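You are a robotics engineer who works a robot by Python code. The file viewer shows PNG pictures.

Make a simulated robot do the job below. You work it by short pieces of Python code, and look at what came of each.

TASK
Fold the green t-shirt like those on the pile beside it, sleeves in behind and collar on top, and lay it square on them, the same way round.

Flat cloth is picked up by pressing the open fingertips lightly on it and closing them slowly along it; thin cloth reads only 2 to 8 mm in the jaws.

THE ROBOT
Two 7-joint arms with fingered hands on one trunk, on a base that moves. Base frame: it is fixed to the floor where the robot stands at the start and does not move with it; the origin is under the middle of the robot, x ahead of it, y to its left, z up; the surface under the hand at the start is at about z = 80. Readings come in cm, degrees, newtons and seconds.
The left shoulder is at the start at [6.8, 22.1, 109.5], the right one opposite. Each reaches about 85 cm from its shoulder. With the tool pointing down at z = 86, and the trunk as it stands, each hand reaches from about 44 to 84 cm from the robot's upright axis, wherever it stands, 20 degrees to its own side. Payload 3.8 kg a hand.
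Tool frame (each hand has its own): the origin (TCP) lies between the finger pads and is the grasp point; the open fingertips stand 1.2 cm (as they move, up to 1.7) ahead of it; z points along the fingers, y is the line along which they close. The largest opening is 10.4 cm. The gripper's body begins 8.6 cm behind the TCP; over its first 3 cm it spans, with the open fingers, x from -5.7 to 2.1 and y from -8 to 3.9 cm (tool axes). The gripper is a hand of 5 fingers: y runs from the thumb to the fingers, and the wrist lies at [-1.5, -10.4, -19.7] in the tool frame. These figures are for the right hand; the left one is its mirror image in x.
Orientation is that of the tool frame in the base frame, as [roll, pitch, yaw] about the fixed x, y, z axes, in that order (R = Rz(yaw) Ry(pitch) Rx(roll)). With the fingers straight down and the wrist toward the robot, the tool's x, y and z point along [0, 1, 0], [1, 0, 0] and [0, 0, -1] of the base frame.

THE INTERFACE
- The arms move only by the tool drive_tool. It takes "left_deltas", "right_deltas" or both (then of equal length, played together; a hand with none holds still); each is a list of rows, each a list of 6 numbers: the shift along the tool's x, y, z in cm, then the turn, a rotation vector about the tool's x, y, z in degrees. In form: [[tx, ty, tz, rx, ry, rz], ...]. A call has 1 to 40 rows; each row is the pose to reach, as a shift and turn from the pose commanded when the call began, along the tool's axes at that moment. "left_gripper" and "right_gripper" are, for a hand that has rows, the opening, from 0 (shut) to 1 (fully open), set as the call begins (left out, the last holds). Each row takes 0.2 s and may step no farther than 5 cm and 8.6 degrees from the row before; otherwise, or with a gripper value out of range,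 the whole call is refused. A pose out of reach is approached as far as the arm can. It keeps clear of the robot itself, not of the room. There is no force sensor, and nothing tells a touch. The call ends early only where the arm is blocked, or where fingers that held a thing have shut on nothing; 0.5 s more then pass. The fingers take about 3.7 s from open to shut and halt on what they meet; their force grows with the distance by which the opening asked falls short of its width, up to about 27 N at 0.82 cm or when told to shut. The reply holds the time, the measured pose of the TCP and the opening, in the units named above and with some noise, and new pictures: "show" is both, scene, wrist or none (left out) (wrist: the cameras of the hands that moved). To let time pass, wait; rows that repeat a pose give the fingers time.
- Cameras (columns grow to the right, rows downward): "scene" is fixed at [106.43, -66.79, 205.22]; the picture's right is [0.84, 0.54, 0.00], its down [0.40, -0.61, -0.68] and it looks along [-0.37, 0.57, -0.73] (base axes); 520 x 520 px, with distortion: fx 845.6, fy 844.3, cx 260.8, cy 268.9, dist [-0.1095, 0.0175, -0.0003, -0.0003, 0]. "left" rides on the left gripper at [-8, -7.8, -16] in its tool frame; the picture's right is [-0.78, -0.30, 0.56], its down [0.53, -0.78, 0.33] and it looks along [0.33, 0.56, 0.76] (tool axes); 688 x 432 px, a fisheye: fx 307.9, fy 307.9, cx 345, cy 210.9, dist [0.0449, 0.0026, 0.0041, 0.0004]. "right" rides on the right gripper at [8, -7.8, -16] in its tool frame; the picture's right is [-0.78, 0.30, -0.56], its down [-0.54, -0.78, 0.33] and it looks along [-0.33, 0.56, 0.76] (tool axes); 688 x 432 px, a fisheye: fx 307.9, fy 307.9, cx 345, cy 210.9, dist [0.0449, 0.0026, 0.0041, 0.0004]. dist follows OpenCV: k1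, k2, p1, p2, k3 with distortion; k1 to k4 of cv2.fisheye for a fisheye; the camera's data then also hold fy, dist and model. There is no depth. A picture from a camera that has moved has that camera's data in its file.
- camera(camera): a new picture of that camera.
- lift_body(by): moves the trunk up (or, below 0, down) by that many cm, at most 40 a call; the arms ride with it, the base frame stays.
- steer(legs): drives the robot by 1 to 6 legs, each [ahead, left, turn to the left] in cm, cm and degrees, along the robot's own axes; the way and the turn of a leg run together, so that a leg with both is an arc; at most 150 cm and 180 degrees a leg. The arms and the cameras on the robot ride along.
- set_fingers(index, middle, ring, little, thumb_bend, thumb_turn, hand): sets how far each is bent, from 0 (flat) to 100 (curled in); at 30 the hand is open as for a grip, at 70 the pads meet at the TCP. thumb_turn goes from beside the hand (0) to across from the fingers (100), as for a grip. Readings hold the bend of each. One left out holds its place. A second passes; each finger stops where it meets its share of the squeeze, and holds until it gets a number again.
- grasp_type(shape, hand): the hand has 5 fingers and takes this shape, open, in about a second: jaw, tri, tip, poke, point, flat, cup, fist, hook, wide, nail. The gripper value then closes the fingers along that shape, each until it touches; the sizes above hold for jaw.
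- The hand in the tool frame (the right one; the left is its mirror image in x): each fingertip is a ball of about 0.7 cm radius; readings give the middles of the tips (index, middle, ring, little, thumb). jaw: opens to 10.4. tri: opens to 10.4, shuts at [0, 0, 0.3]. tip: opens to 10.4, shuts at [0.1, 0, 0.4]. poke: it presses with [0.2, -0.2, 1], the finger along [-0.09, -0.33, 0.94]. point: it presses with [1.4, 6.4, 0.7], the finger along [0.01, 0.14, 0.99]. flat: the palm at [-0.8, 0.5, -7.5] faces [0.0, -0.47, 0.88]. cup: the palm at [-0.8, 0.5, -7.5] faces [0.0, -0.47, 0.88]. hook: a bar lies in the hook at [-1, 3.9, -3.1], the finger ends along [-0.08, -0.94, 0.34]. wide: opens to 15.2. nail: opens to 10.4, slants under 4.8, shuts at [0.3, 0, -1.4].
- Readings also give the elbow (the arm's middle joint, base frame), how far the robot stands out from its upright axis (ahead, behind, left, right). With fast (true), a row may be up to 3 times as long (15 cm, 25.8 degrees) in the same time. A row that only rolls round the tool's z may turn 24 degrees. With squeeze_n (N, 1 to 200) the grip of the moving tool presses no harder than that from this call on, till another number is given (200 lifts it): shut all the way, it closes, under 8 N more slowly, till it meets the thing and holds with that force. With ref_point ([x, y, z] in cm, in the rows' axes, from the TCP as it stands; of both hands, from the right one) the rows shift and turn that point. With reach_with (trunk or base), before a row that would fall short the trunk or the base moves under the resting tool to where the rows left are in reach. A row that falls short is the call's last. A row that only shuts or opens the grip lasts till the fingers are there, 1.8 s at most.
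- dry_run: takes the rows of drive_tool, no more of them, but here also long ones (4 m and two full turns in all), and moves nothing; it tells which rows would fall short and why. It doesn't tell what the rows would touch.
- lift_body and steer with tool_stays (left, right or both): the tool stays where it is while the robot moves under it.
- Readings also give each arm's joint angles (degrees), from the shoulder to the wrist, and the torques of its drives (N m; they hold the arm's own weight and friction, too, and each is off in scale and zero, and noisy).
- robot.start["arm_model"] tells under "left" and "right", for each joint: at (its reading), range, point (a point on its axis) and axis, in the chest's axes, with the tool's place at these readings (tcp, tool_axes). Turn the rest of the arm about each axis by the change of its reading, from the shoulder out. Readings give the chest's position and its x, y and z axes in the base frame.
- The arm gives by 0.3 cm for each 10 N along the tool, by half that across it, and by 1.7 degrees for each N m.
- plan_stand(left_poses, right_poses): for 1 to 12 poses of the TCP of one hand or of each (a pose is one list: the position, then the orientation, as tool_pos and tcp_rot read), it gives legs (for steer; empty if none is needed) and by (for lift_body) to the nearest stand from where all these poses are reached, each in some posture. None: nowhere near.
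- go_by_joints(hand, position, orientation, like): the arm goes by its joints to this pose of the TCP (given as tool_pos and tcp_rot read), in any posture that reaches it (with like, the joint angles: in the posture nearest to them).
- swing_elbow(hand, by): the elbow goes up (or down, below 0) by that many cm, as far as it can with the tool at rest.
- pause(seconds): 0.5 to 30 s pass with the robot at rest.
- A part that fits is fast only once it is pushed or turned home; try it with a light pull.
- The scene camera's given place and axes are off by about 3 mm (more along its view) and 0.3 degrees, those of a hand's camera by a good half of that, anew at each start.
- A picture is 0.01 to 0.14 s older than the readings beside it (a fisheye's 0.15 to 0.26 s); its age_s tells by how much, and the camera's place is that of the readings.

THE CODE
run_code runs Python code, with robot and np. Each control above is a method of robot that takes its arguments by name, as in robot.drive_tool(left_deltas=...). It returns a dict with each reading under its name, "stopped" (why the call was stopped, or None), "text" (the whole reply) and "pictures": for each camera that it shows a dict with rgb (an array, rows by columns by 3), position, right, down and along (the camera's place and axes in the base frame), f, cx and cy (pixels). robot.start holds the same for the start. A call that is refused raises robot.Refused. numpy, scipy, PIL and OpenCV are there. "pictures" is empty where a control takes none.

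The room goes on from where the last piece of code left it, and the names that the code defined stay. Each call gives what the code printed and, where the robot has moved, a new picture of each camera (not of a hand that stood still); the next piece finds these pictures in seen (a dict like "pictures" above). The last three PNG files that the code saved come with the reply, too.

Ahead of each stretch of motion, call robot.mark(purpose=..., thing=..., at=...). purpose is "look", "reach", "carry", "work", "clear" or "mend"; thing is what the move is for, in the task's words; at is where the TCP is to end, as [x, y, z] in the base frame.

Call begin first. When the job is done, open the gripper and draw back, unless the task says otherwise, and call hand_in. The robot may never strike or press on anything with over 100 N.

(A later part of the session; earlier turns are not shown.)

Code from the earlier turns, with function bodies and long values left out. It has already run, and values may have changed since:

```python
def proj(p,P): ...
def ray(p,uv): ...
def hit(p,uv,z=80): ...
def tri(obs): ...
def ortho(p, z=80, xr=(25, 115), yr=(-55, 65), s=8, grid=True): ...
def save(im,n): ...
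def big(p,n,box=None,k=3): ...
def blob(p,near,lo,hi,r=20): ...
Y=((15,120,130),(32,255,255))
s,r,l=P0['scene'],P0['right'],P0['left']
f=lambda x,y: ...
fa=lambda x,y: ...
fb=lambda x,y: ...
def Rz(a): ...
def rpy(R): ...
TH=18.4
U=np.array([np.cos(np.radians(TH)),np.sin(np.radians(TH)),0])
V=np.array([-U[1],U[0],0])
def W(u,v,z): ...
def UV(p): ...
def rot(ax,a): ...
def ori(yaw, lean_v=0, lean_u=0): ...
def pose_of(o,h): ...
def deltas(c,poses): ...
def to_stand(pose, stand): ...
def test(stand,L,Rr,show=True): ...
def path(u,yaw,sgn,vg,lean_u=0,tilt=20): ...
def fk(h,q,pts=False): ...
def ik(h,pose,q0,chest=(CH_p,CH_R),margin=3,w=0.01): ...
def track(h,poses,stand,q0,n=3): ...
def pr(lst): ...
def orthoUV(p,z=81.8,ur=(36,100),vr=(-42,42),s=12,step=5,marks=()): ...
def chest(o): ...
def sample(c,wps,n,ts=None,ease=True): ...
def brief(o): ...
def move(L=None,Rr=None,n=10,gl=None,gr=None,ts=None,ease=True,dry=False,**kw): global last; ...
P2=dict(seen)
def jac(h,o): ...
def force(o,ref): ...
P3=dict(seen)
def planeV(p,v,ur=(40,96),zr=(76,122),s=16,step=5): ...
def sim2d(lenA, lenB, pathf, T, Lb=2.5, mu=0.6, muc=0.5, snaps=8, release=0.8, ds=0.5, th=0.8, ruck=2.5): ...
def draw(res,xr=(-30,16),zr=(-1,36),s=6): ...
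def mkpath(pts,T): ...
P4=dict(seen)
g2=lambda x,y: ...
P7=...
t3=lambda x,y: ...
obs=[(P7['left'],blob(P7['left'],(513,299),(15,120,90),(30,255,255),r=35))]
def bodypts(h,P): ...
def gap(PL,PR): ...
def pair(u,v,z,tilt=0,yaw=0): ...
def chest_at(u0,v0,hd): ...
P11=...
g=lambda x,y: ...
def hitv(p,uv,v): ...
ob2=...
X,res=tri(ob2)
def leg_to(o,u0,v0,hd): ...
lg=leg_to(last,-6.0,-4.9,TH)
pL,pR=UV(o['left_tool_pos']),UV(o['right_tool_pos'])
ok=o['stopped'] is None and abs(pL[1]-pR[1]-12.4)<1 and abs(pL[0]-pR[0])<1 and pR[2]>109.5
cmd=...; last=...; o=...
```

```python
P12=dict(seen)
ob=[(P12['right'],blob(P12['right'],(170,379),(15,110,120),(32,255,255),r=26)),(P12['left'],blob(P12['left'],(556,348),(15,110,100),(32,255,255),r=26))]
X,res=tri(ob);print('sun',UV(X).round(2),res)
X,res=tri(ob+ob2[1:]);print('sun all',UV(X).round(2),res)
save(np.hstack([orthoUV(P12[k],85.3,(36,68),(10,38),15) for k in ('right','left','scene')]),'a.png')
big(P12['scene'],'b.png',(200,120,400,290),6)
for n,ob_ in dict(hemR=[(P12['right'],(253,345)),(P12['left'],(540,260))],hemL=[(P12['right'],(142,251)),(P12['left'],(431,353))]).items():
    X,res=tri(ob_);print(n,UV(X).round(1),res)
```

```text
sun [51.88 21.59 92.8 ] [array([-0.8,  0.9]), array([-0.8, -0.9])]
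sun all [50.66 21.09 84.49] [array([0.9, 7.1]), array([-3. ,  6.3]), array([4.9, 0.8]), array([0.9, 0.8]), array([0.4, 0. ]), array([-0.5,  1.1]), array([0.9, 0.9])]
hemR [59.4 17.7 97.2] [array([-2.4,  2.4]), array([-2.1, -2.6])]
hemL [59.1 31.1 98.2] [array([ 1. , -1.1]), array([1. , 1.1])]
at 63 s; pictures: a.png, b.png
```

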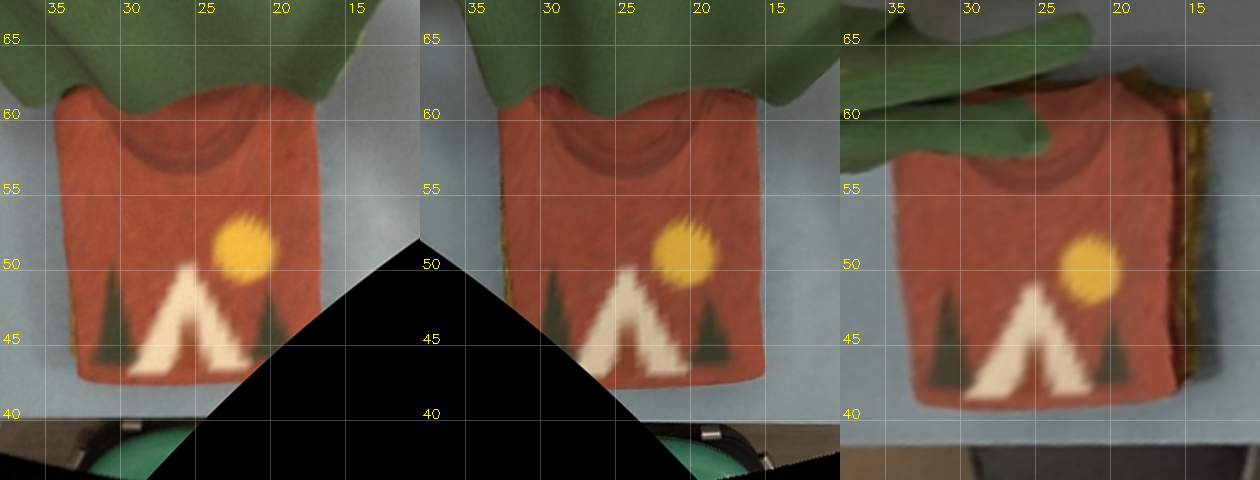

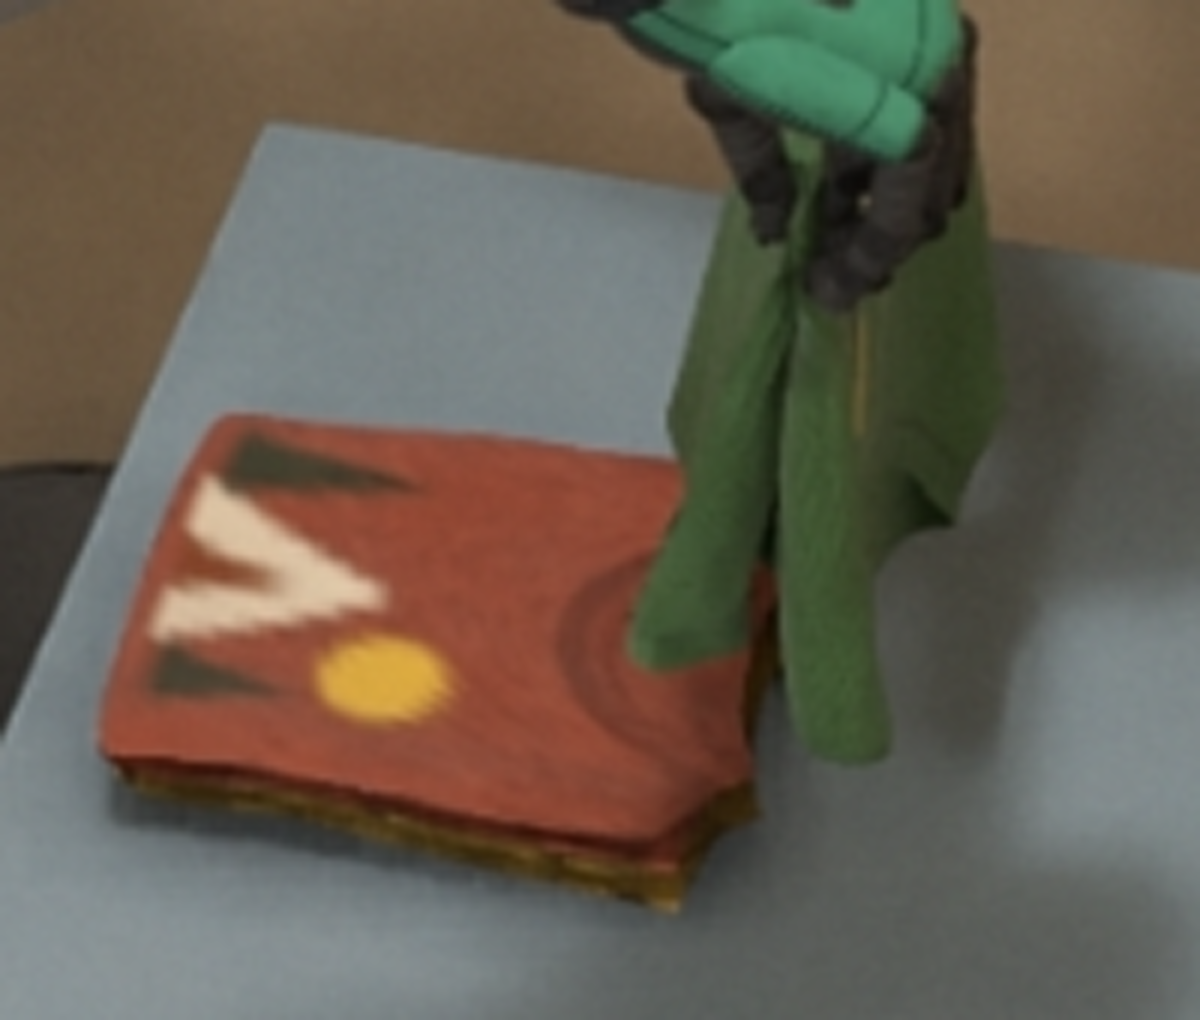

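```python
def vc(u): return 24.3+(u-42.3)*np.tan(np.radians(2.0))
keys=[(66.8,106,-9),(67,102.6,-15),(63,102,-19),(58,101.6,-23),(53.5,99.8,-27)]
pp=[pair(u,vc(u),z,t,2.0) for u,z,t in keys]
ts=[0,5.2,9,13,18,22.8]
d=move([a for a,b in pp],[b for a,b in pp],n=17,ts=ts,dry=True)
ch=chest(last)
for k,h in enumerate(('left','right')):
    q=np.array(last[h+'_joint angles'])
    for u,z,t in keys+[(49.5,96,-32),(46.5,92,-36),(44.2,88.5,-40),(39.5,91,-38),(38,98,-25)]:
        q,e=ik(h,pair(u,vc(u),z,t,2)[k],q,ch,w=0.003);print(h,u,z,q.round().astype(int).tolist(),round(e,1))
if 'short' not in d['text']:
    robot.mark(purpose='carry',thing='green t-shirt (onto the pile)',at=list(map(float,pp[-1][1][0])))
    o=move([a for a,b in pp],[b for a,b in pp],n=17,ts=ts,show='both')
    P13=o['pictures'];big(P13['scene'],'b.png',(200,120,400,290),6)
```

```text
every row is in reach
left fingertips at the last pose, as now bent (base frame): [[41.5, 45.7, 99.8], [41.4, 47.3, 99.8], [40.6, 49.0, 99.7], [40.1, 50.6, 100.9], [40.0, 46.1, 99.0]]
right fingertips at the last pose, as now bent (base frame): [[45.3, 35.6, 99.8], [46.5, 34.0, 99.7], [46.8, 32.5, 99.8], [47.3, 30.9, 100.9], [44.5, 34.2, 99.0]]
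left 66.8 106 [96, 15, -48, 57, 51, -71, 19] 0.0
left 67 102.6 [88, 20, -49, 67, 46, -65, 23] 0.0
left 63 102 [82, 27, -49, 85, 41, -66, 31] 0.0
left 58 101.6 [76, 33, -48, 102, 35, -68, 39] 0.0
left 53.5 99.8 [69, 39, -49, 116, 28, -68, 46] 0.0
left 49.5 96 [59, 44, -50, 126, 15, -65, 53] 0.0
left 46.5 92 [49, 48, -53, 132, 0, -62, 59] 0.0
left 44.2 88.5 [41, 50, -56, 134, -16, -58, 66] 0.0
left 39.5 91 [41, 50, -56, 141, -13, -66, 64] 1.6
left 38 98 [62, 44, -48, 141, 27, -87, 56] 2.3
right 66.8 106 [113, 18, -86, 53, 84, -56, 22] 0.0
right 67 102.6 [110, 24, -89, 64, 74, -47, 31] 0.0
right 63 102 [110, 33, -90, 82, 62, -47, 45] 0.0
right 58 101.6 [108, 42, -89, 100, 50, -49, 57] 0.0
right 53.5 99.8 [104, 48, -89, 114, 37, -52, 67] 0.0
right 49.5 96 [97, 53, -90, 125, 19, -55, 77] 0.0
right 46.5 92 [89, 55, -93, 131, 2, -58, 84] 0.0
right 44.2 88.5 [82, 56, -97, 133, -15, -60, 90] 0.0
right 39.5 91 [83, 58, -95, 141, -9, -66, 87] 1.2
right 38 98 [93, 57, -77, 141, 35, -71, 72] 1.8
t 69.2 stopped None
left uvz [53.18 31.17 99.83] err [-0.11  0.28  0.03] ang 0.1 w 0.0 bend [65.0, 70.0, 71.0, 72.0, 70.0, 100.0]
    tipz [ 99.7   99.7   99.66 100.88  99.2 ] q [69.4, 39.7, -49.2, 115.8, 28.5, -68.4, 46.2] tq [14.44, 0.91, 8.14, 2.39, -0.86, 0.67, 0.04]
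right uvz [53.61 18.61 99.91] err [-0.11  0.12  0.11] ang 0.3 w 0.0 bend [66.0, 68.0, 72.0, 72.0, 70.0, 100.0]
    tipz [ 99.79  99.71  99.87 100.92  99.07] q [108.2, 48.2, -92.5, 113.9, 37.6, -51.4, 68.7] tq [18.13, 2.91, 5.56, 1.54, -0.71, 0.32, -0.07]
at 69 s; pictures: scene, right, left, b.png
```

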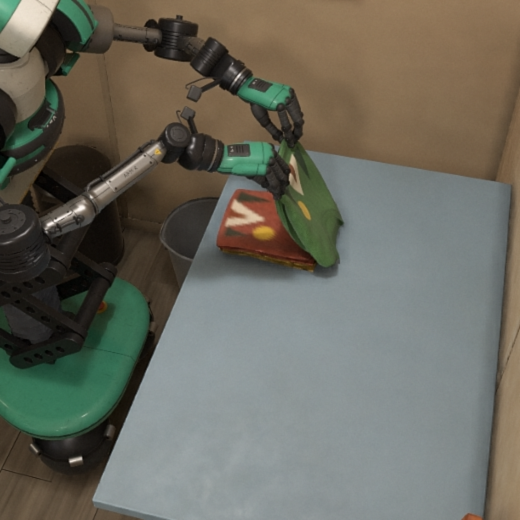

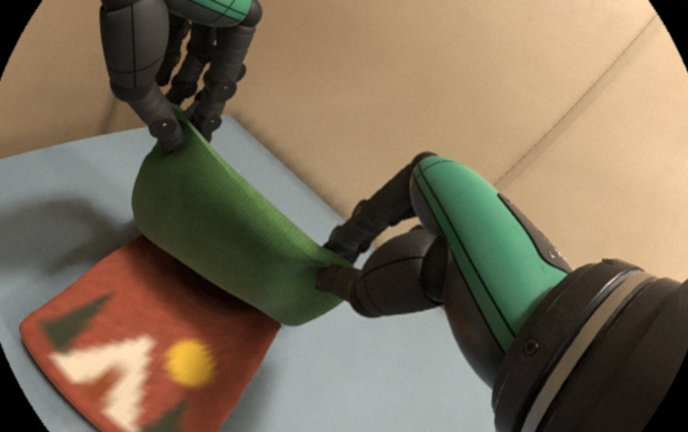

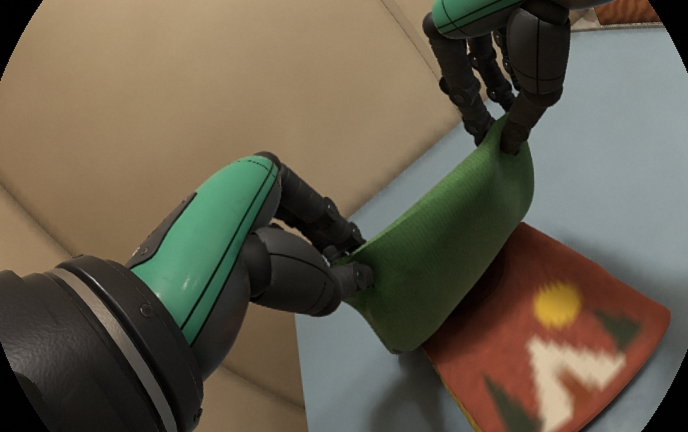

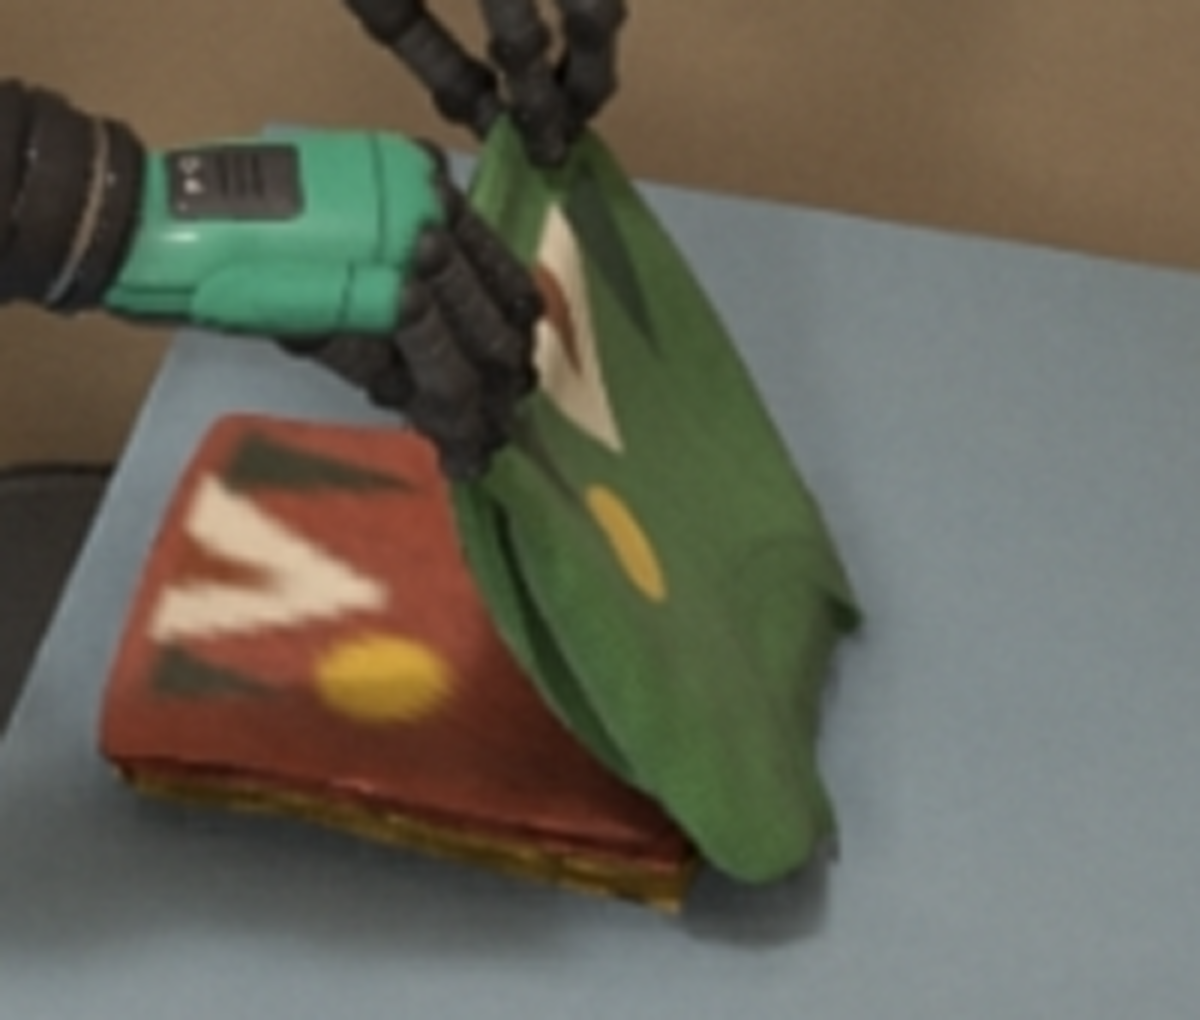

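```python
keys=[(49.5,96.4,-32),(46.6,92.5,-36),(45,89.3,-39)]
pp=[pair(u,vc(u),z,t,2.0) for u,z,t in keys]
ts=[0,5.2,10,13.6]
d=move([a for a,b in pp],[b for a,b in pp],n=11,ts=ts,dry=True)
if 'short' not in d['text']:
    robot.mark(purpose='carry',thing='green t-shirt (onto the pile)',at=list(map(float,pp[-1][1][0])))
    o=move([a for a,b in pp],[b for a,b in pp],n=11,ts=ts,show='both')
    P14=o['pictures'];big(P14['scene'],'b.png',(180,140,380,300),6)
    save(np.hstack([orthoUV(P12['scene'],85.3,(36,70),(10,40),15),orthoUV(P14['scene'],87.3,(36,70),(10,40),15)]),'a.png')
```

```text
every row is in reach
left fingertips at the last pose, as now bent (base frame): [[33.7, 42.8, 89.4], [33.4, 44.4, 89.5], [32.6, 46.0, 89.4], [31.9, 47.5, 90.6], [32.2, 43.2, 88.6]]
right fingertips at the last pose, as now bent (base frame): [[37.4, 32.6, 89.4], [38.2, 31.7, 89.4], [38.8, 29.4, 89.5], [39.1, 27.8, 90.5], [36.6, 31.4, 88.4]]
t 72.6 stopped None
left uvz [44.69 30.83 89.34] err [-0.1   0.24  0.04] ang 0.2 w 0.0 bend [65.0, 69.0, 71.0, 72.0, 70.0, 100.0]
    tipz [89.36 89.6  89.37 90.56 88.6 ] q [44.0, 49.8, -56.3, 133.3, -11.6, -58.7, 65.0] tq [10.31, 2.14, 6.81, 4.23, -0.86, 0.3, 0.02]
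right uvz [45.17 18.29 89.39] err [-0.04  0.09  0.09] ang 0.2 w 0.0 bend [66.0, 68.0, 72.0, 72.0, 70.0, 100.0]
    tipz [89.41 89.4  89.51 90.53 88.41] q [89.0, 55.6, -100.7, 132.1, -10.4, -59.4, 91.8] tq [13.52, 3.91, 4.42, 4.55, -0.76, -0.16, -0.04]
at 73 s; pictures: scene, right, left, b.png, a.png
```

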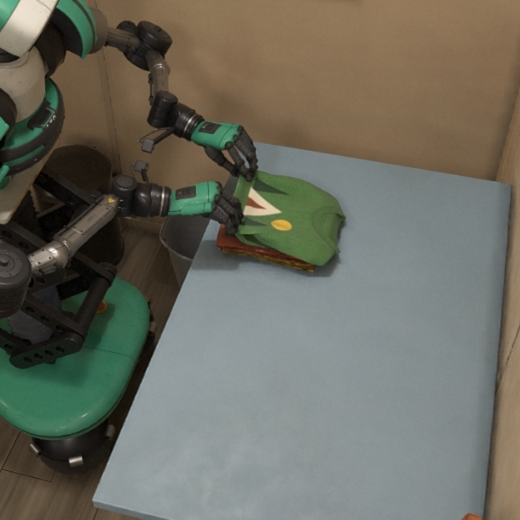

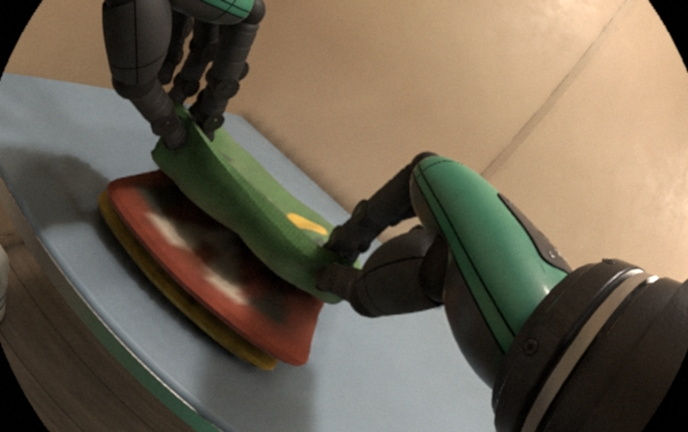

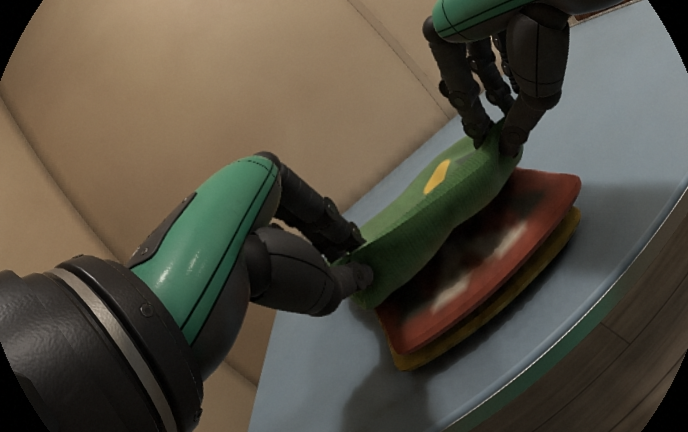

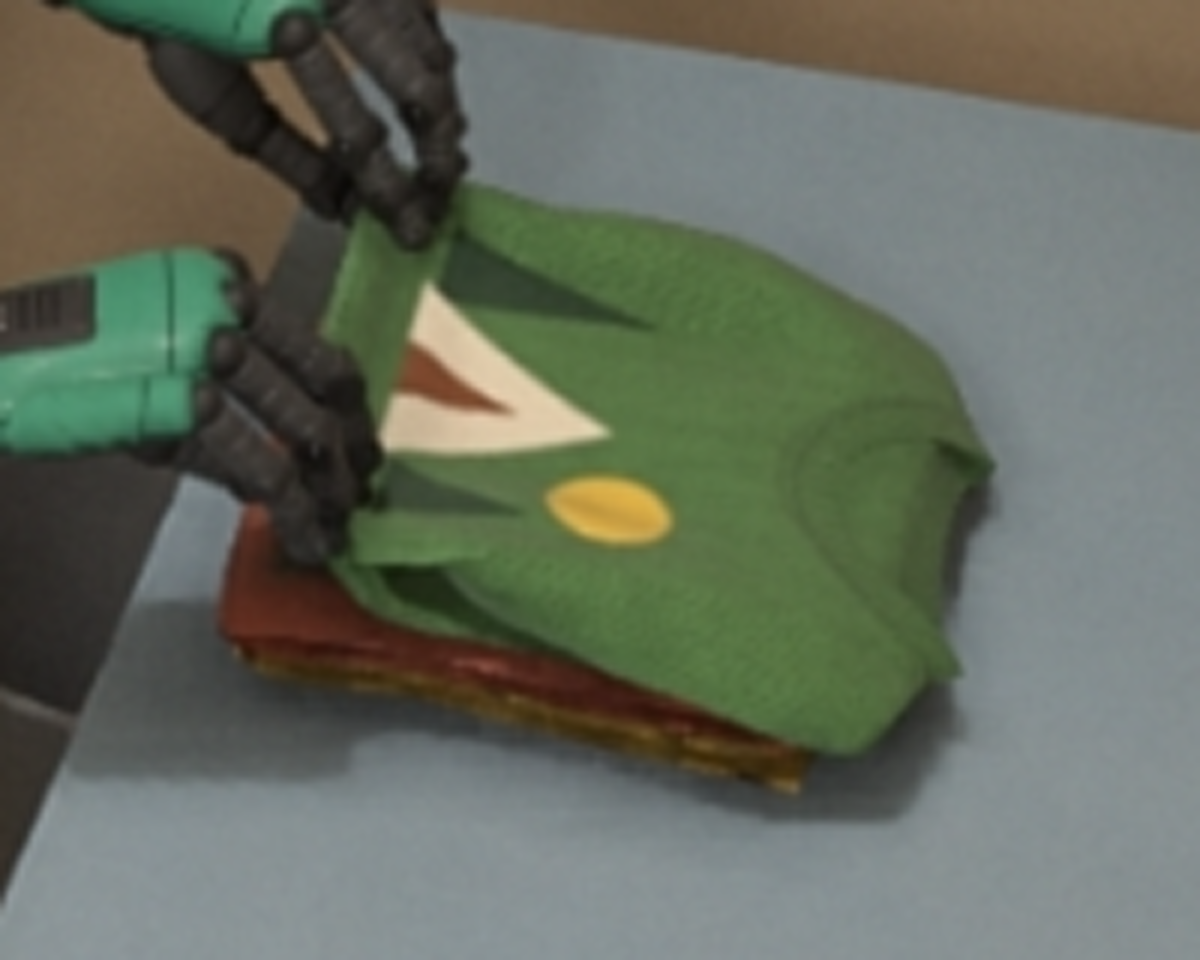

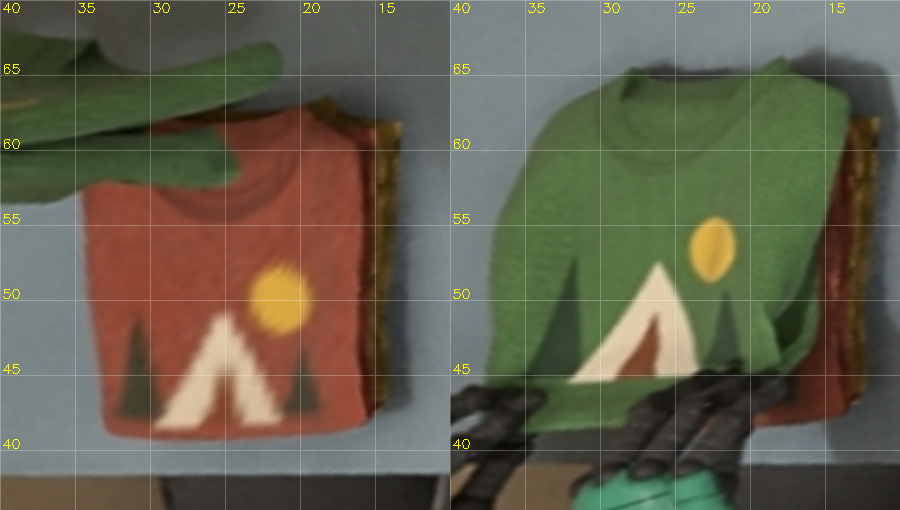

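```python
for n,ob_ in dict(nearR=[(P14['right'],(301,362)),(P14['left'],(580,181)),(P14['scene'],(217,244))],nearL=[(P14['right'],(108,186)),(P14['left'],(397,350)),(P12['scene'],(236.5,190))]).items():
    X,res=tri(ob_);print(n,UV(X).round(1),res)
for z in (84.5,85,85.5):
    print(z,'right cam',UV(hit(P14['right'],(301,362),z)).round(1),UV(hit(P14['right'],(108,186),z)).round(1),'left cam',UV(hit(P14['left'],(580,181),z)).round(1),UV(hit(P14['left'],(397,350),z)).round(1))
def hitu(p,uv,u):
    d=ray(p,uv);t=(u-p['position']@U)/(d@U);return p['position']+t*d
print('green edges: right cam L',UV(hitu(P14['right'],(152,153),47)).round(1),'R',UV(hitu(P14['right'],(333,302),47)).round(1),' left cam R',UV(hitu(P14['left'],(523,153),47)).round(1),'L',UV(hitu(P14['left'],(366,308),47)).round(1))
ob_=[(P14['right'],(308,225)),(P14['left'],(437,177)),(P14['scene'],(281.5,225))]
X,res=tri(ob_);print('green sun',UV(X).round(1),res)
big(P14['right'],'a.png',(80,80,400,390),3);big(P14['left'],'b.png',(320,80,620,390),3)
```

```text
nearR [41.6 16.4 84.7] [array([ 2.8, -0. ]), array([-1.3,  2.6]), array([-0.4,  0.1])]
nearL [41.  32.2 84.9] [array([ 7.3, -1.5]), array([-7.9,  5.9]), array([-1.6,  2. ])]
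84.5 right cam [41.7 16.5 84.5] [40.9 32.6 84.5] left cam [41.9 16.  84.5] [41.6 31.7 84.5]
85 right cam [41.1 16.7 85. ] [40.3 32.1 85. ] left cam [41.3 16.5 85. ] [41.  31.5 85. ]
85.5 right cam [40.4 16.9 85.5] [39.7 31.6 85.5] left cam [40.7 16.9 85.5] [40.3 31.3 85.5]
green edges: right cam L [47. 35. 85.] R [47.  16.7 86.3]  left cam R [47.  15.9 86.3] L [47.  32.7 85.2]
green sun [53.4 21.7 87.5] [array([2.8, 0.4]), array([-5.1,  2.3]), array([-1.3,  1.6])]
at 73 s; pictures: a.png, b.png
```

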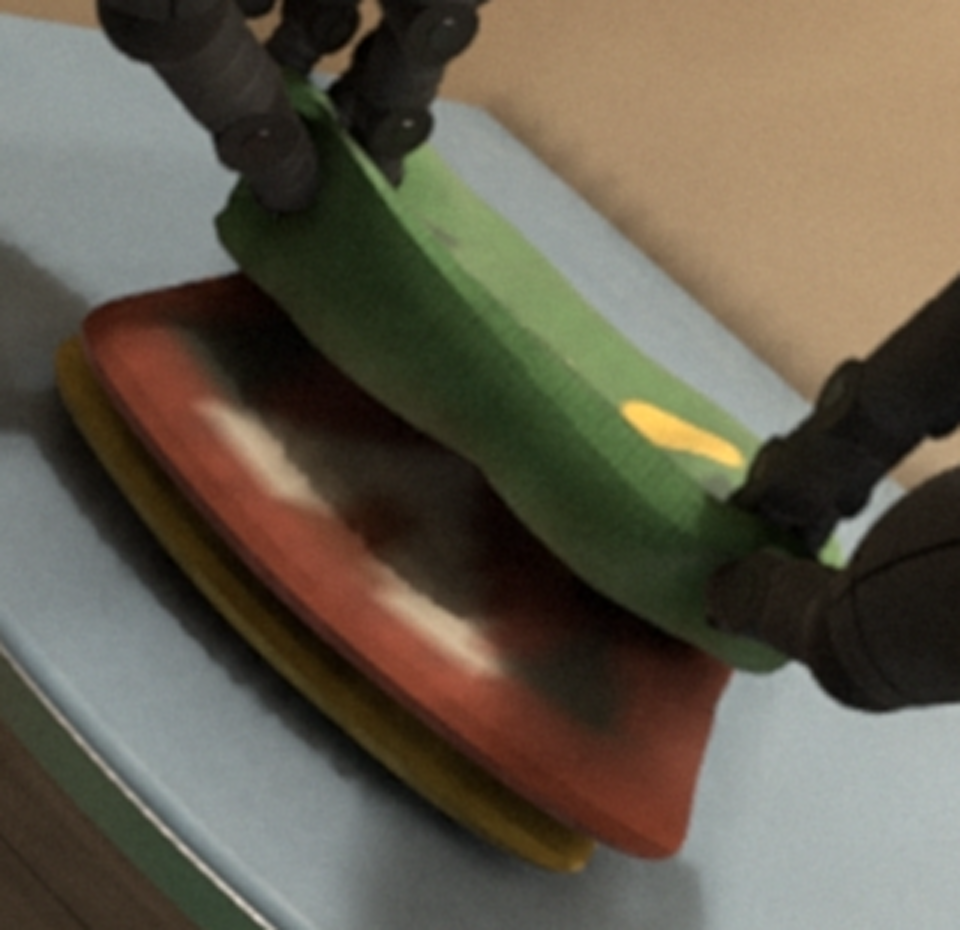

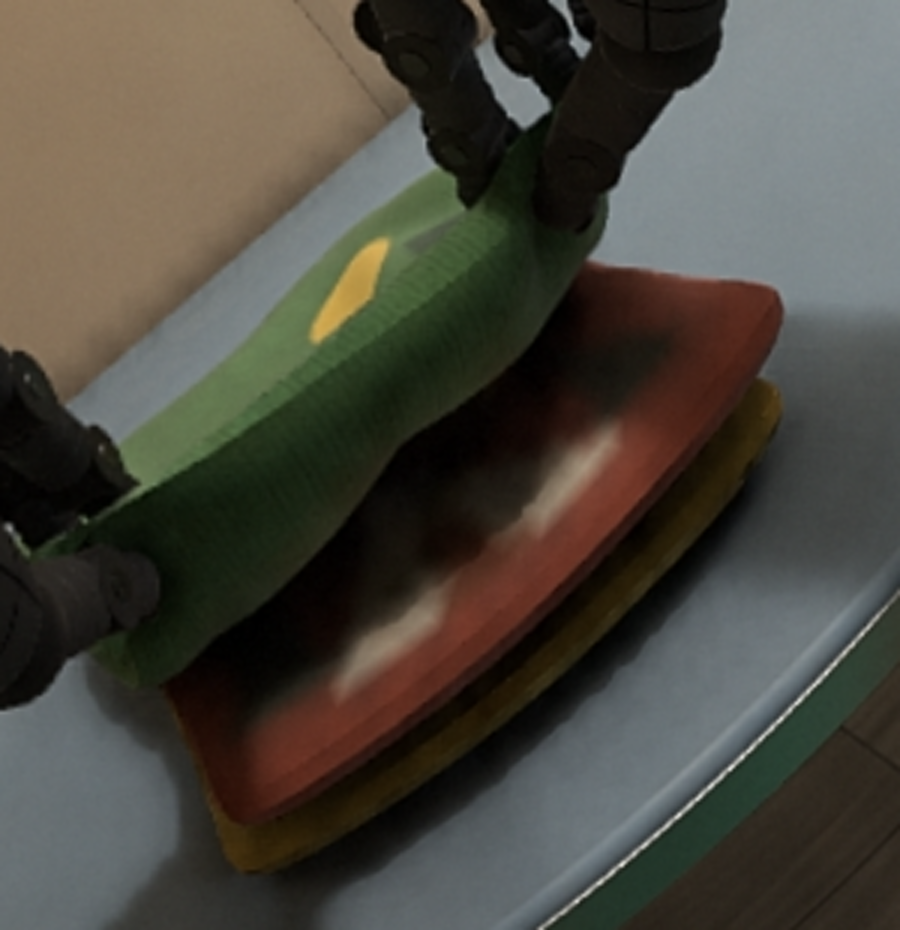

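```python
pp=[pair(43.6,24.1,88.7,-40,2.0),pair(42.3,23.9,88.1,-40,2.0)]
d=move([a for a,b in pp],[b for a,b in pp],n=6,dry=True)
if 'short' not in d['text']:
    robot.mark(purpose='carry',thing='green t-shirt (square on the pile)',at=list(map(float,pp[-1][1][0])))
    o=move([a for a,b in pp],[b for a,b in pp],n=6,show='both')
    P15=o['pictures'];big(P15['scene'],'b.png',(180,140,380,300),6)
    save(np.hstack([orthoUV(P12['scene'],85.0,(36,70),(10,40),15),orthoUV(P15['scene'],87.5,(36,70),(10,40),15)]),'a.png')
```

```text
every row is in reach
left fingertips at the last pose, as now bent (base frame): [[31.3, 41.5, 88.2], [31.1, 43.0, 88.4], [30.2, 44.7, 88.2], [29.4, 46.2, 89.4], [29.8, 41.9, 87.3]]
right fingertips at the last pose, as now bent (base frame): [[35.0, 31.3, 88.2], [35.8, 30.4, 88.2], [36.4, 28.1, 88.3], [36.7, 26.5, 89.3], [34.2, 30.1, 87.2]]
t 74.8 stopped None
left uvz [42.01 30.33 88.12] err [-0.07  0.23  0.02] ang 0.3 w 0.0 bend [65.0, 69.0, 71.0, 72.0, 70.0, 100.0]
    tipz [88.14 88.4  88.17 89.37 87.37] q [40.5, 50.7, -58.8, 136.8, -18.4, -60.7, 67.5] tq [9.31, 3.11, 6.45, 4.74, -0.88, 0.28, 0.02]
right uvz [42.48 17.78 88.13] err [-0.03  0.08  0.03] ang 0.2 w 0.0 bend [66.0, 68.0, 72.0, 72.0, 70.0, 100.0]
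    tipz [88.17 88.16 88.28 89.29 87.14] q [85.3, 57.8, -102.2, 136.2, -17.3, -62.3, 93.2] tq [13.22, 3.67, 4.24, 5.96, -0.85, -0.16, -0.1]
at 75 s; pictures: scene, right, left, b.png, a.png
```

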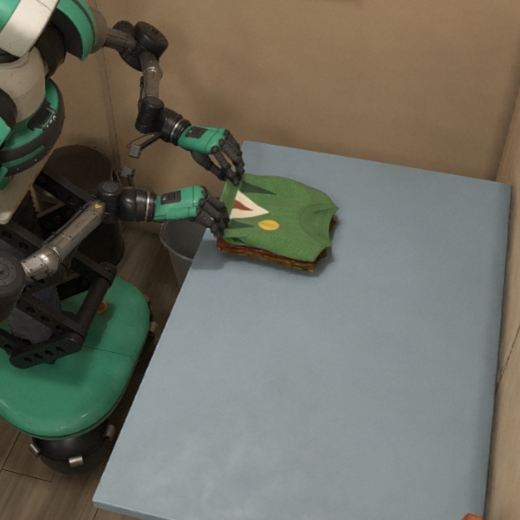

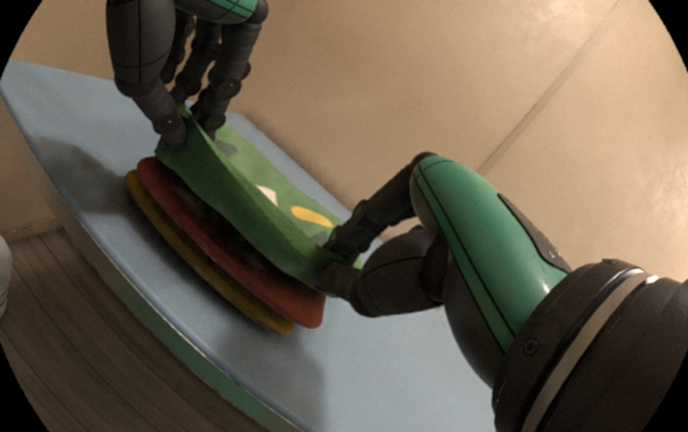

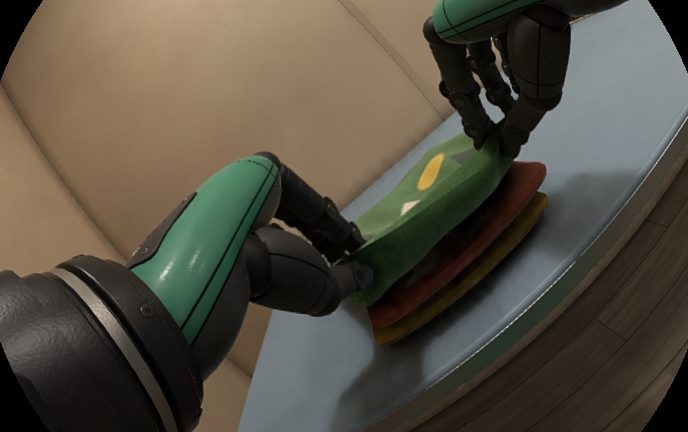

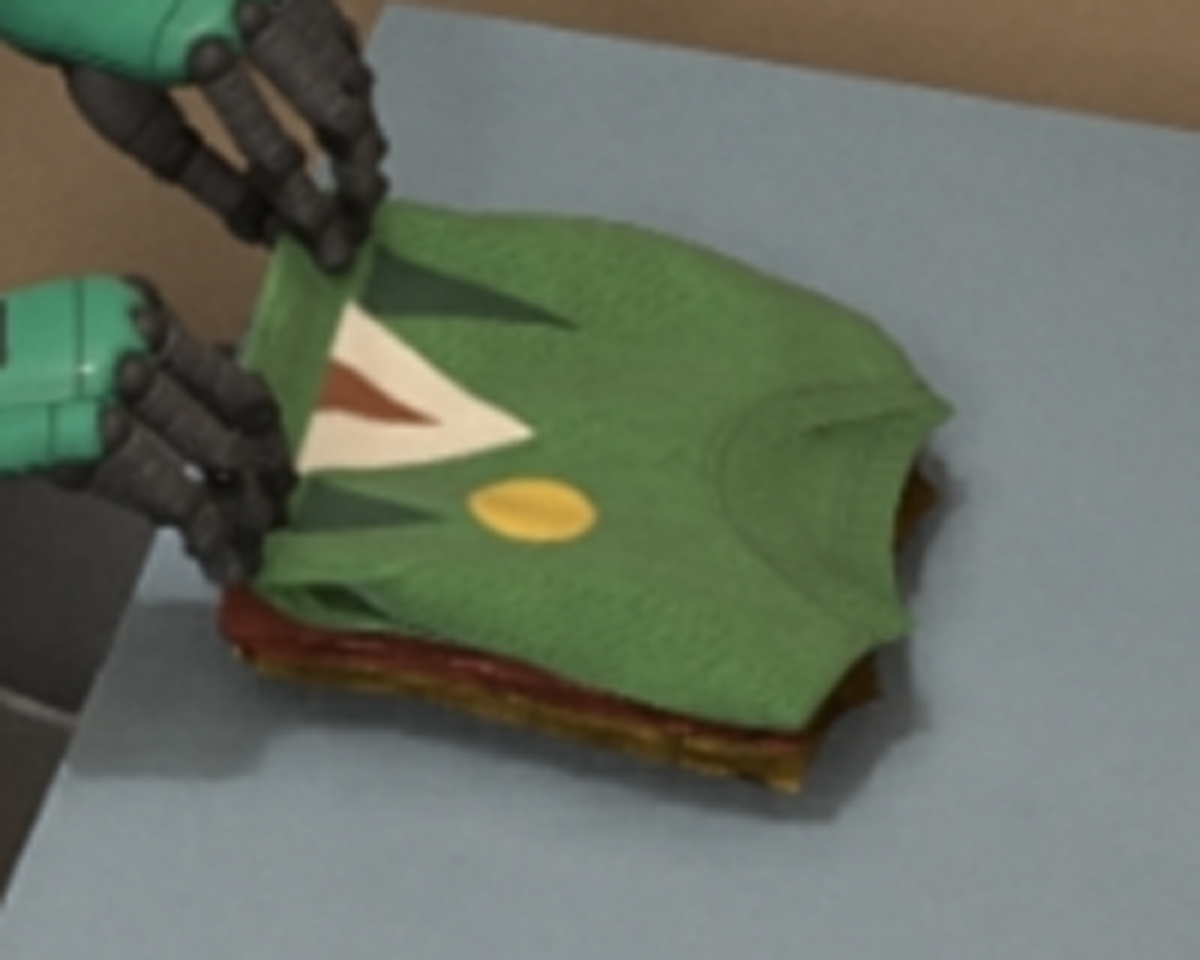

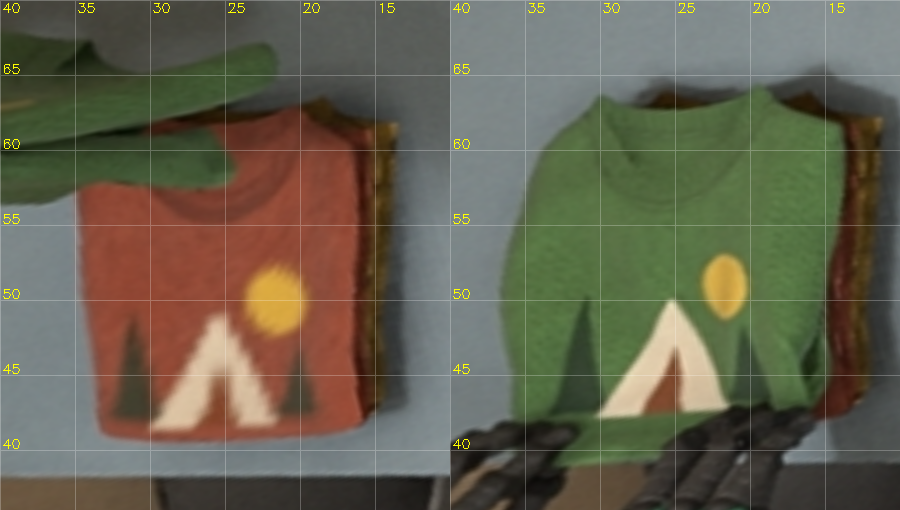

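```python
def apart(u,z,t,d):
    a,b=pair(u,23.9,z,t,2.0);return (a[0]+V*d,a[1]),(b[0]-V*d,b[1])
pp=[apart(42.1,88.3,-40,0.1),apart(39.9,90.2,-37,3.2),apart(40.5,96,-27,7),apart(43,104,-12,11)]
ts=[0,0.8,1.8,2.6,3.4]
d=move([a for a,b in pp],[b for a,b in pp],n=17,ts=ts,ease=False,dry=True)
if 'short' not in d['text']:
    robot.mark(purpose='clear',thing='green t-shirt',at=list(map(float,pp[-1][1][0])))
    o=move([a for a,b in pp],[b for a,b in pp],n=17,ts=ts,ease=False,gl=1.0,gr=1.0,show='both') if False else None
    # thumb clearance over the pile while the fingers open
    S=sample(cmd['right'],[b for a,b in pp],17,ts,False)
    for i,(p,R) in enumerate(S[:12]):
        y=min(0.97+1.4*0.2*(i+1),6);print(i,UV(p+R@np.array([0,-y,0.3])).round(1),UV(p+R@np.array([0.6,y-0.7,0.4])).round(1))
```

```text
left hand would fall short: row 9, 10, 11, 12, 13, 14, 15 (row 9: joint 4 at its end (1 is at the shoulder); short by 0.6 cm and 0.0 degrees; another posture of the arm reaches the last pose; with reach_with the robot looks for a place from which the rows are in reach)
right hand would fall short: row 10, 11, 12, 13, 14 (row 10: joint 4 at its end (1 is at the shoulder); short by 1.3 cm and 3.0 degrees; another posture of the arm reaches the last pose; with reach_with the robot looks for a place from which the rows are in reach)
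left fingertips at the last pose, as now bent (base frame): [[28.4, 52.1, 103.7], [28.3, 53.7, 103.8], [27.3, 55.3, 103.7], [27.1, 57.0, 104.9], [26.7, 52.5, 103.6]]
right fingertips at the last pose, as now bent (base frame): [[39.0, 21.1, 103.8], [39.8, 20.2, 103.6], [40.5, 17.9, 103.8], [41.3, 16.5, 104.8], [37.9, 19.8, 103.4]]
at 75 s; pictures: scene
```

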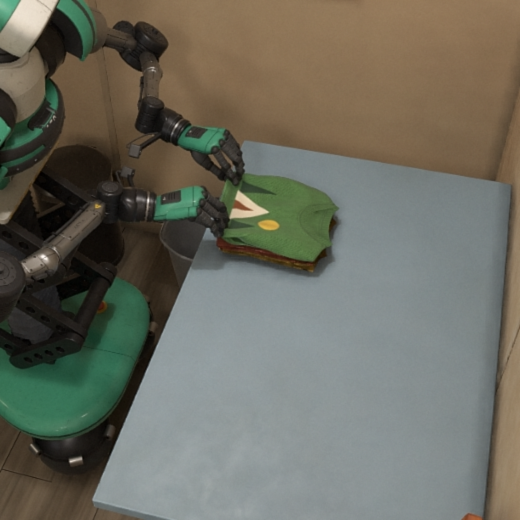

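```python
pp=[apart(42.1,88.3,-40,0.1),apart(41.1,90.2,-35,3.8),apart(42.8,94.5,-24,7.5),apart(48,104,-6,11)]
ts=[0,0.8,1.8,2.5,3.4]
d=move([a for a,b in pp],[b for a,b in pp],n=17,ts=ts,ease=False,dry=True)
S=sample(cmd['right'],[b for a,b in pp],17,ts,False)
for i,(p,R) in enumerate(S[:14]):
    y=min(0.97+1.4*0.2*(i+1),6);print(i,'thumb',UV(p+R@np.array([0,-y,0.3])).round(1),'index',UV(p+R@np.array([0.6,y-0.7,0.4])).round(1))
if 'short' not in d['text']:
    robot.mark(purpose='clear',thing='green t-shirt',at=list(map(float,pp[-1][1][0])))
    o=move([a for a,b in pp],[b for a,b in pp],n=17,ts=ts,ease=False,gl=1.0,gr=1.0,show='both')
    P16=o['pictures'];big(P16['scene'],'b.png',(180,140,380,300),6)
    save(np.hstack([orthoUV(P16[k],87.5,(36,70),(8,40),14) for k in ('left','right','scene')]),'a.png')
```

```text
every row is in reach
left fingertips at the last pose, as now bent (base frame): [[33.2, 53.7, 103.7], [33.0, 55.3, 103.7], [32.0, 56.9, 103.6], [31.9, 58.6, 104.7], [31.4, 54.0, 103.6]]
right fingertips at the last pose, as now bent (base frame): [[43.7, 22.7, 103.8], [44.5, 21.7, 103.5], [45.2, 19.5, 103.7], [46.1, 18.1, 104.8], [42.6, 21.4, 103.6]]
0 thumb [41.8 17.4 87.1] index [42.9 18.5 88.1]
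1 thumb [41.5 17.3 86.9] index [43.  18.6 88.4]
2 thumb [41.3 17.2 86.8] index [43.2 18.6 88.6]
3 thumb [41.  17.1 86.7] index [43.4 18.6 88.9]
4 thumb [40.7 16.7 86.7] index [43.5 18.4 89.2]
5 thumb [40.3 15.9 86.8] index [43.5 17.8 89.6]
6 thumb [39.8 15.  87.1] index [43.5 17.  90.2]
7 thumb [39.3 13.9 87.5] index [43.4 16.1 90.8]
8 thumb [38.8 13.  87.9] index [43.5 15.3 91.5]
9 thumb [38.6 11.9 88.7] index [43.8 14.4 92.4]
10 thumb [38.7 10.7 90. ] index [44.6 13.4 93.6]
11 thumb [39.1  9.5 91.5] index [45.7 12.3 95. ]
12 thumb [39.5  8.5 93.2] index [46.8 11.5 96.5]
13 thumb [40.1  7.6 95.2] index [48.  10.8 98.2]
t 80.3 stopped None
left uvz [ 47.76  41.34 104.03] err [-0.02  0.24  0.03] ang 0.2 w 9.79 bend [31.0, 30.0, 30.0, 32.0, 34.0, 97.0]
    tipz [104.7  104.32 104.5  106.05 103.  ] q [78.6, 53.5, -41.4, 113.0, 65.8, -82.2, 36.7] tq [12.91, 2.58, 7.92, 1.31, -0.46, 0.88, 0.05]
right uvz [ 48.2    6.85 104.06] err [-0.02  0.14  0.06] ang 0.2 w 9.62 bend [32.0, 30.0, 30.0, 31.0, 35.0, 97.0]
    tipz [104.48 104.35 104.52 106.19 103.15] q [117.9, 63.9, -88.2, 111.4, 83.2, -61.2, 37.3] tq [14.78, 0.34, 5.33, 0.7, -0.33, 0.8, 0.07]
at 80 s; pictures: scene, right, left, b.png, a.png
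```

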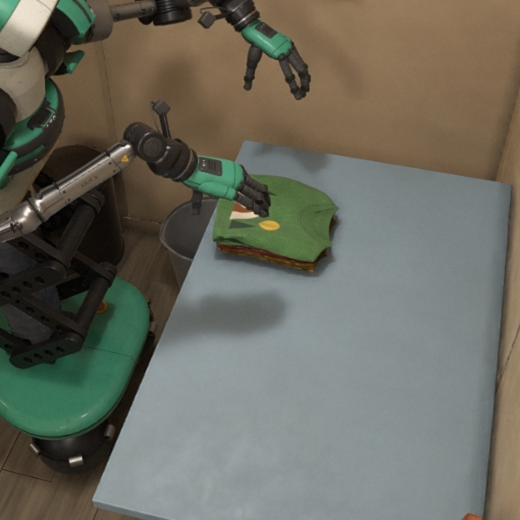

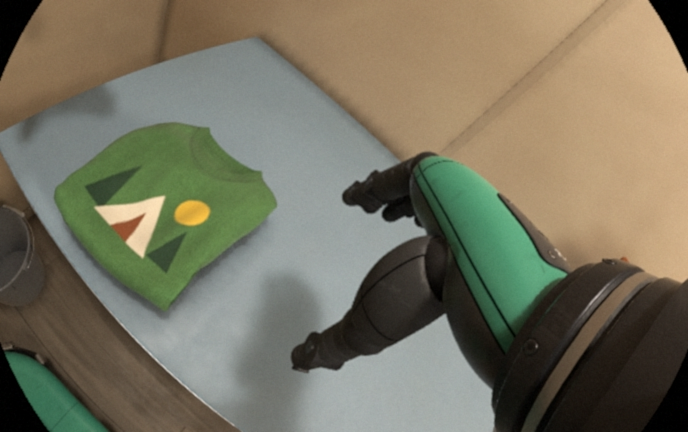

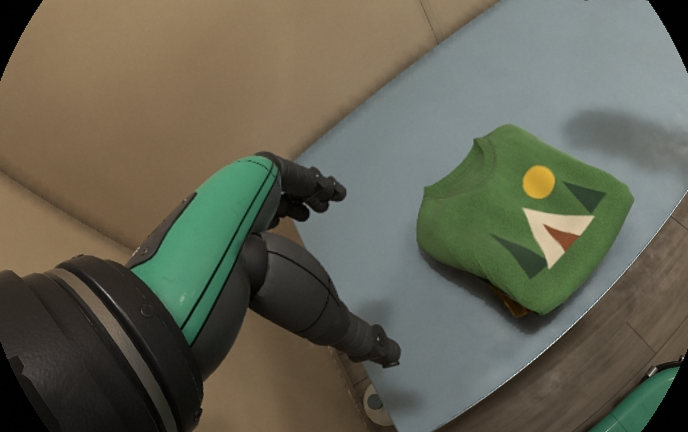

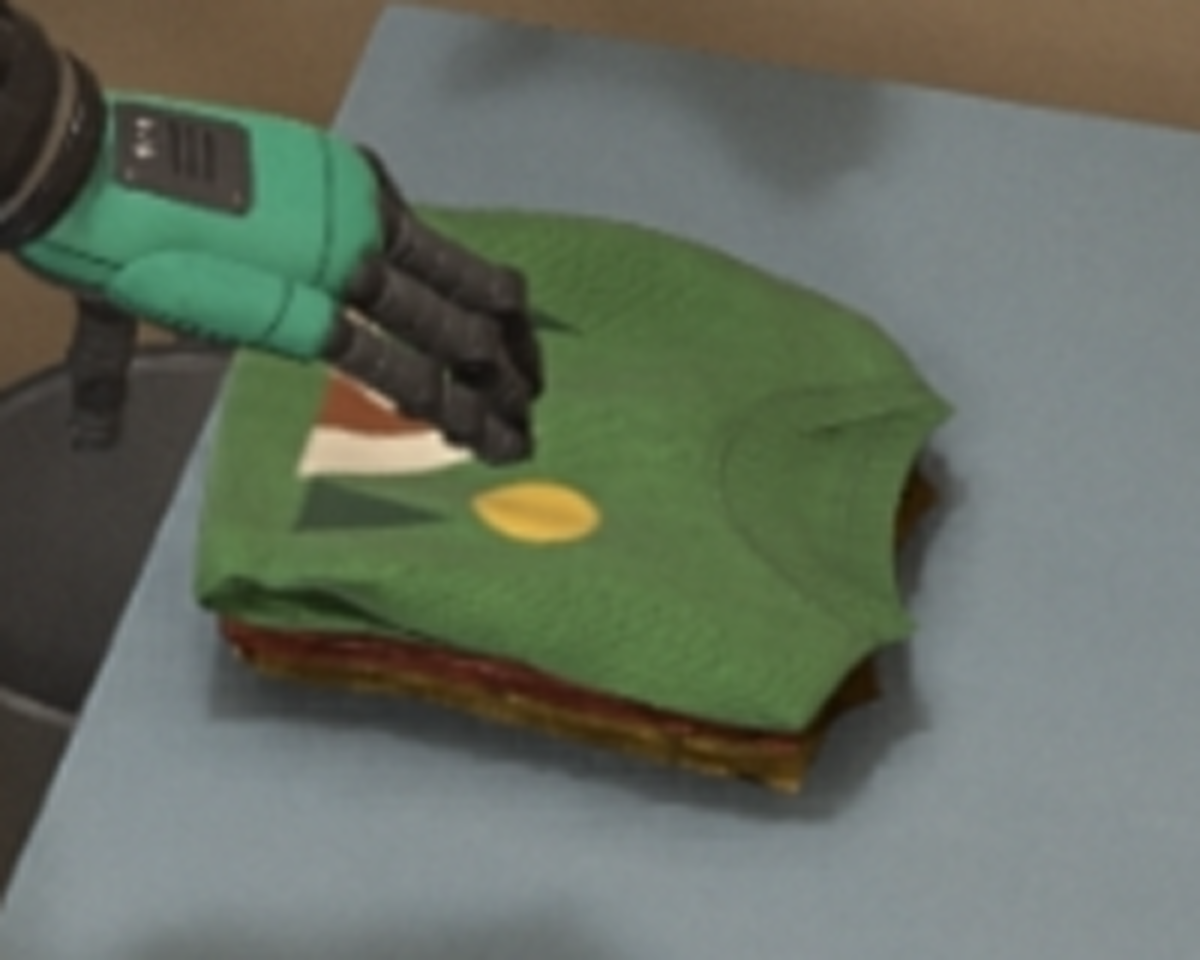

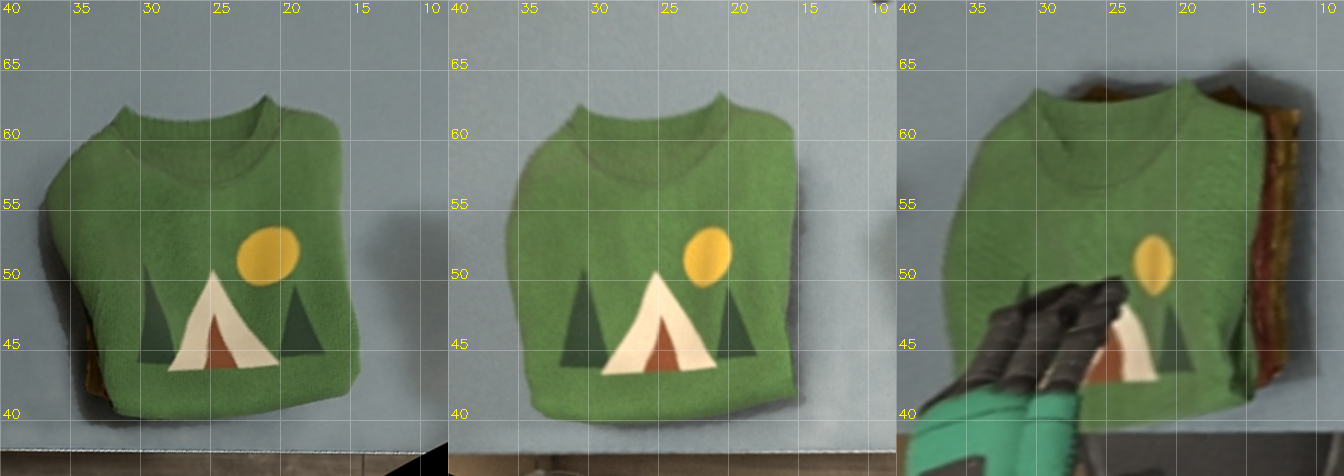

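```python
PL=robot.camera(camera='left')['pictures']['left'];PR=robot.camera(camera='right')['pictures']['right']
big(PL,'a.png',(395,105,655,335),5);big(PR,'b.png',(35,100,295,330),5)
for n,ob_ in dict(sun=[(PL,blob(PL,(538,182),(15,110,100),(32,255,255),r=25)),(PR,blob(PR,(192,213),(15,110,120),(32,255,255),r=25))],
  colL=[(PL,(424.5,187.5)),(PR,(208,127))],colR=[(PL,(475,138)),(PR,(261,171))],tenttip=[(PL,(523,208)),(PR,(165,196))],tentL=[(PL,(549,269)),(PR,(94,207))],tentR=[(PL,(595,216)),(PR,(142,258))],treeLtip=[(PL,(491,233)),(PR,(141,167))],treeRtip=[(PL,(563,181)),(PR,(186,232))]).items():
    X,res=tri(ob_);print(n,UV(X).round(1),res)
```

```text
sun [51.3 21.2 88.2] [array([0., 0.]), array([ 0., -0.])]
colL [62.7 31.  87.1] [array([-0.5, -0.6]), array([-0.5,  0.5])]
colR [63.5 20.6 87.2] [array([-0.5, -0.5]), array([-0.5,  0.5])]
tenttip [50.4 24.9 87.9] [array([-0.1, -0.1]), array([-0.1,  0.1])]
tentL [43.1 28.3 88.7] [array([0.6, 0.6]), array([ 0.6, -0.5])]
tentR [43.6 20.5 88.5] [array([0.3, 0.3]), array([ 0.3, -0.3])]
treeLtip [50.5 29.8 88.3] [array([0.5, 0.6]), array([ 0.5, -0.5])]
treeRtip [49.  19.6 88.8] [array([0., 0.]), array([ 0., -0.])]
at 83 s; pictures: a.png, b.png
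```

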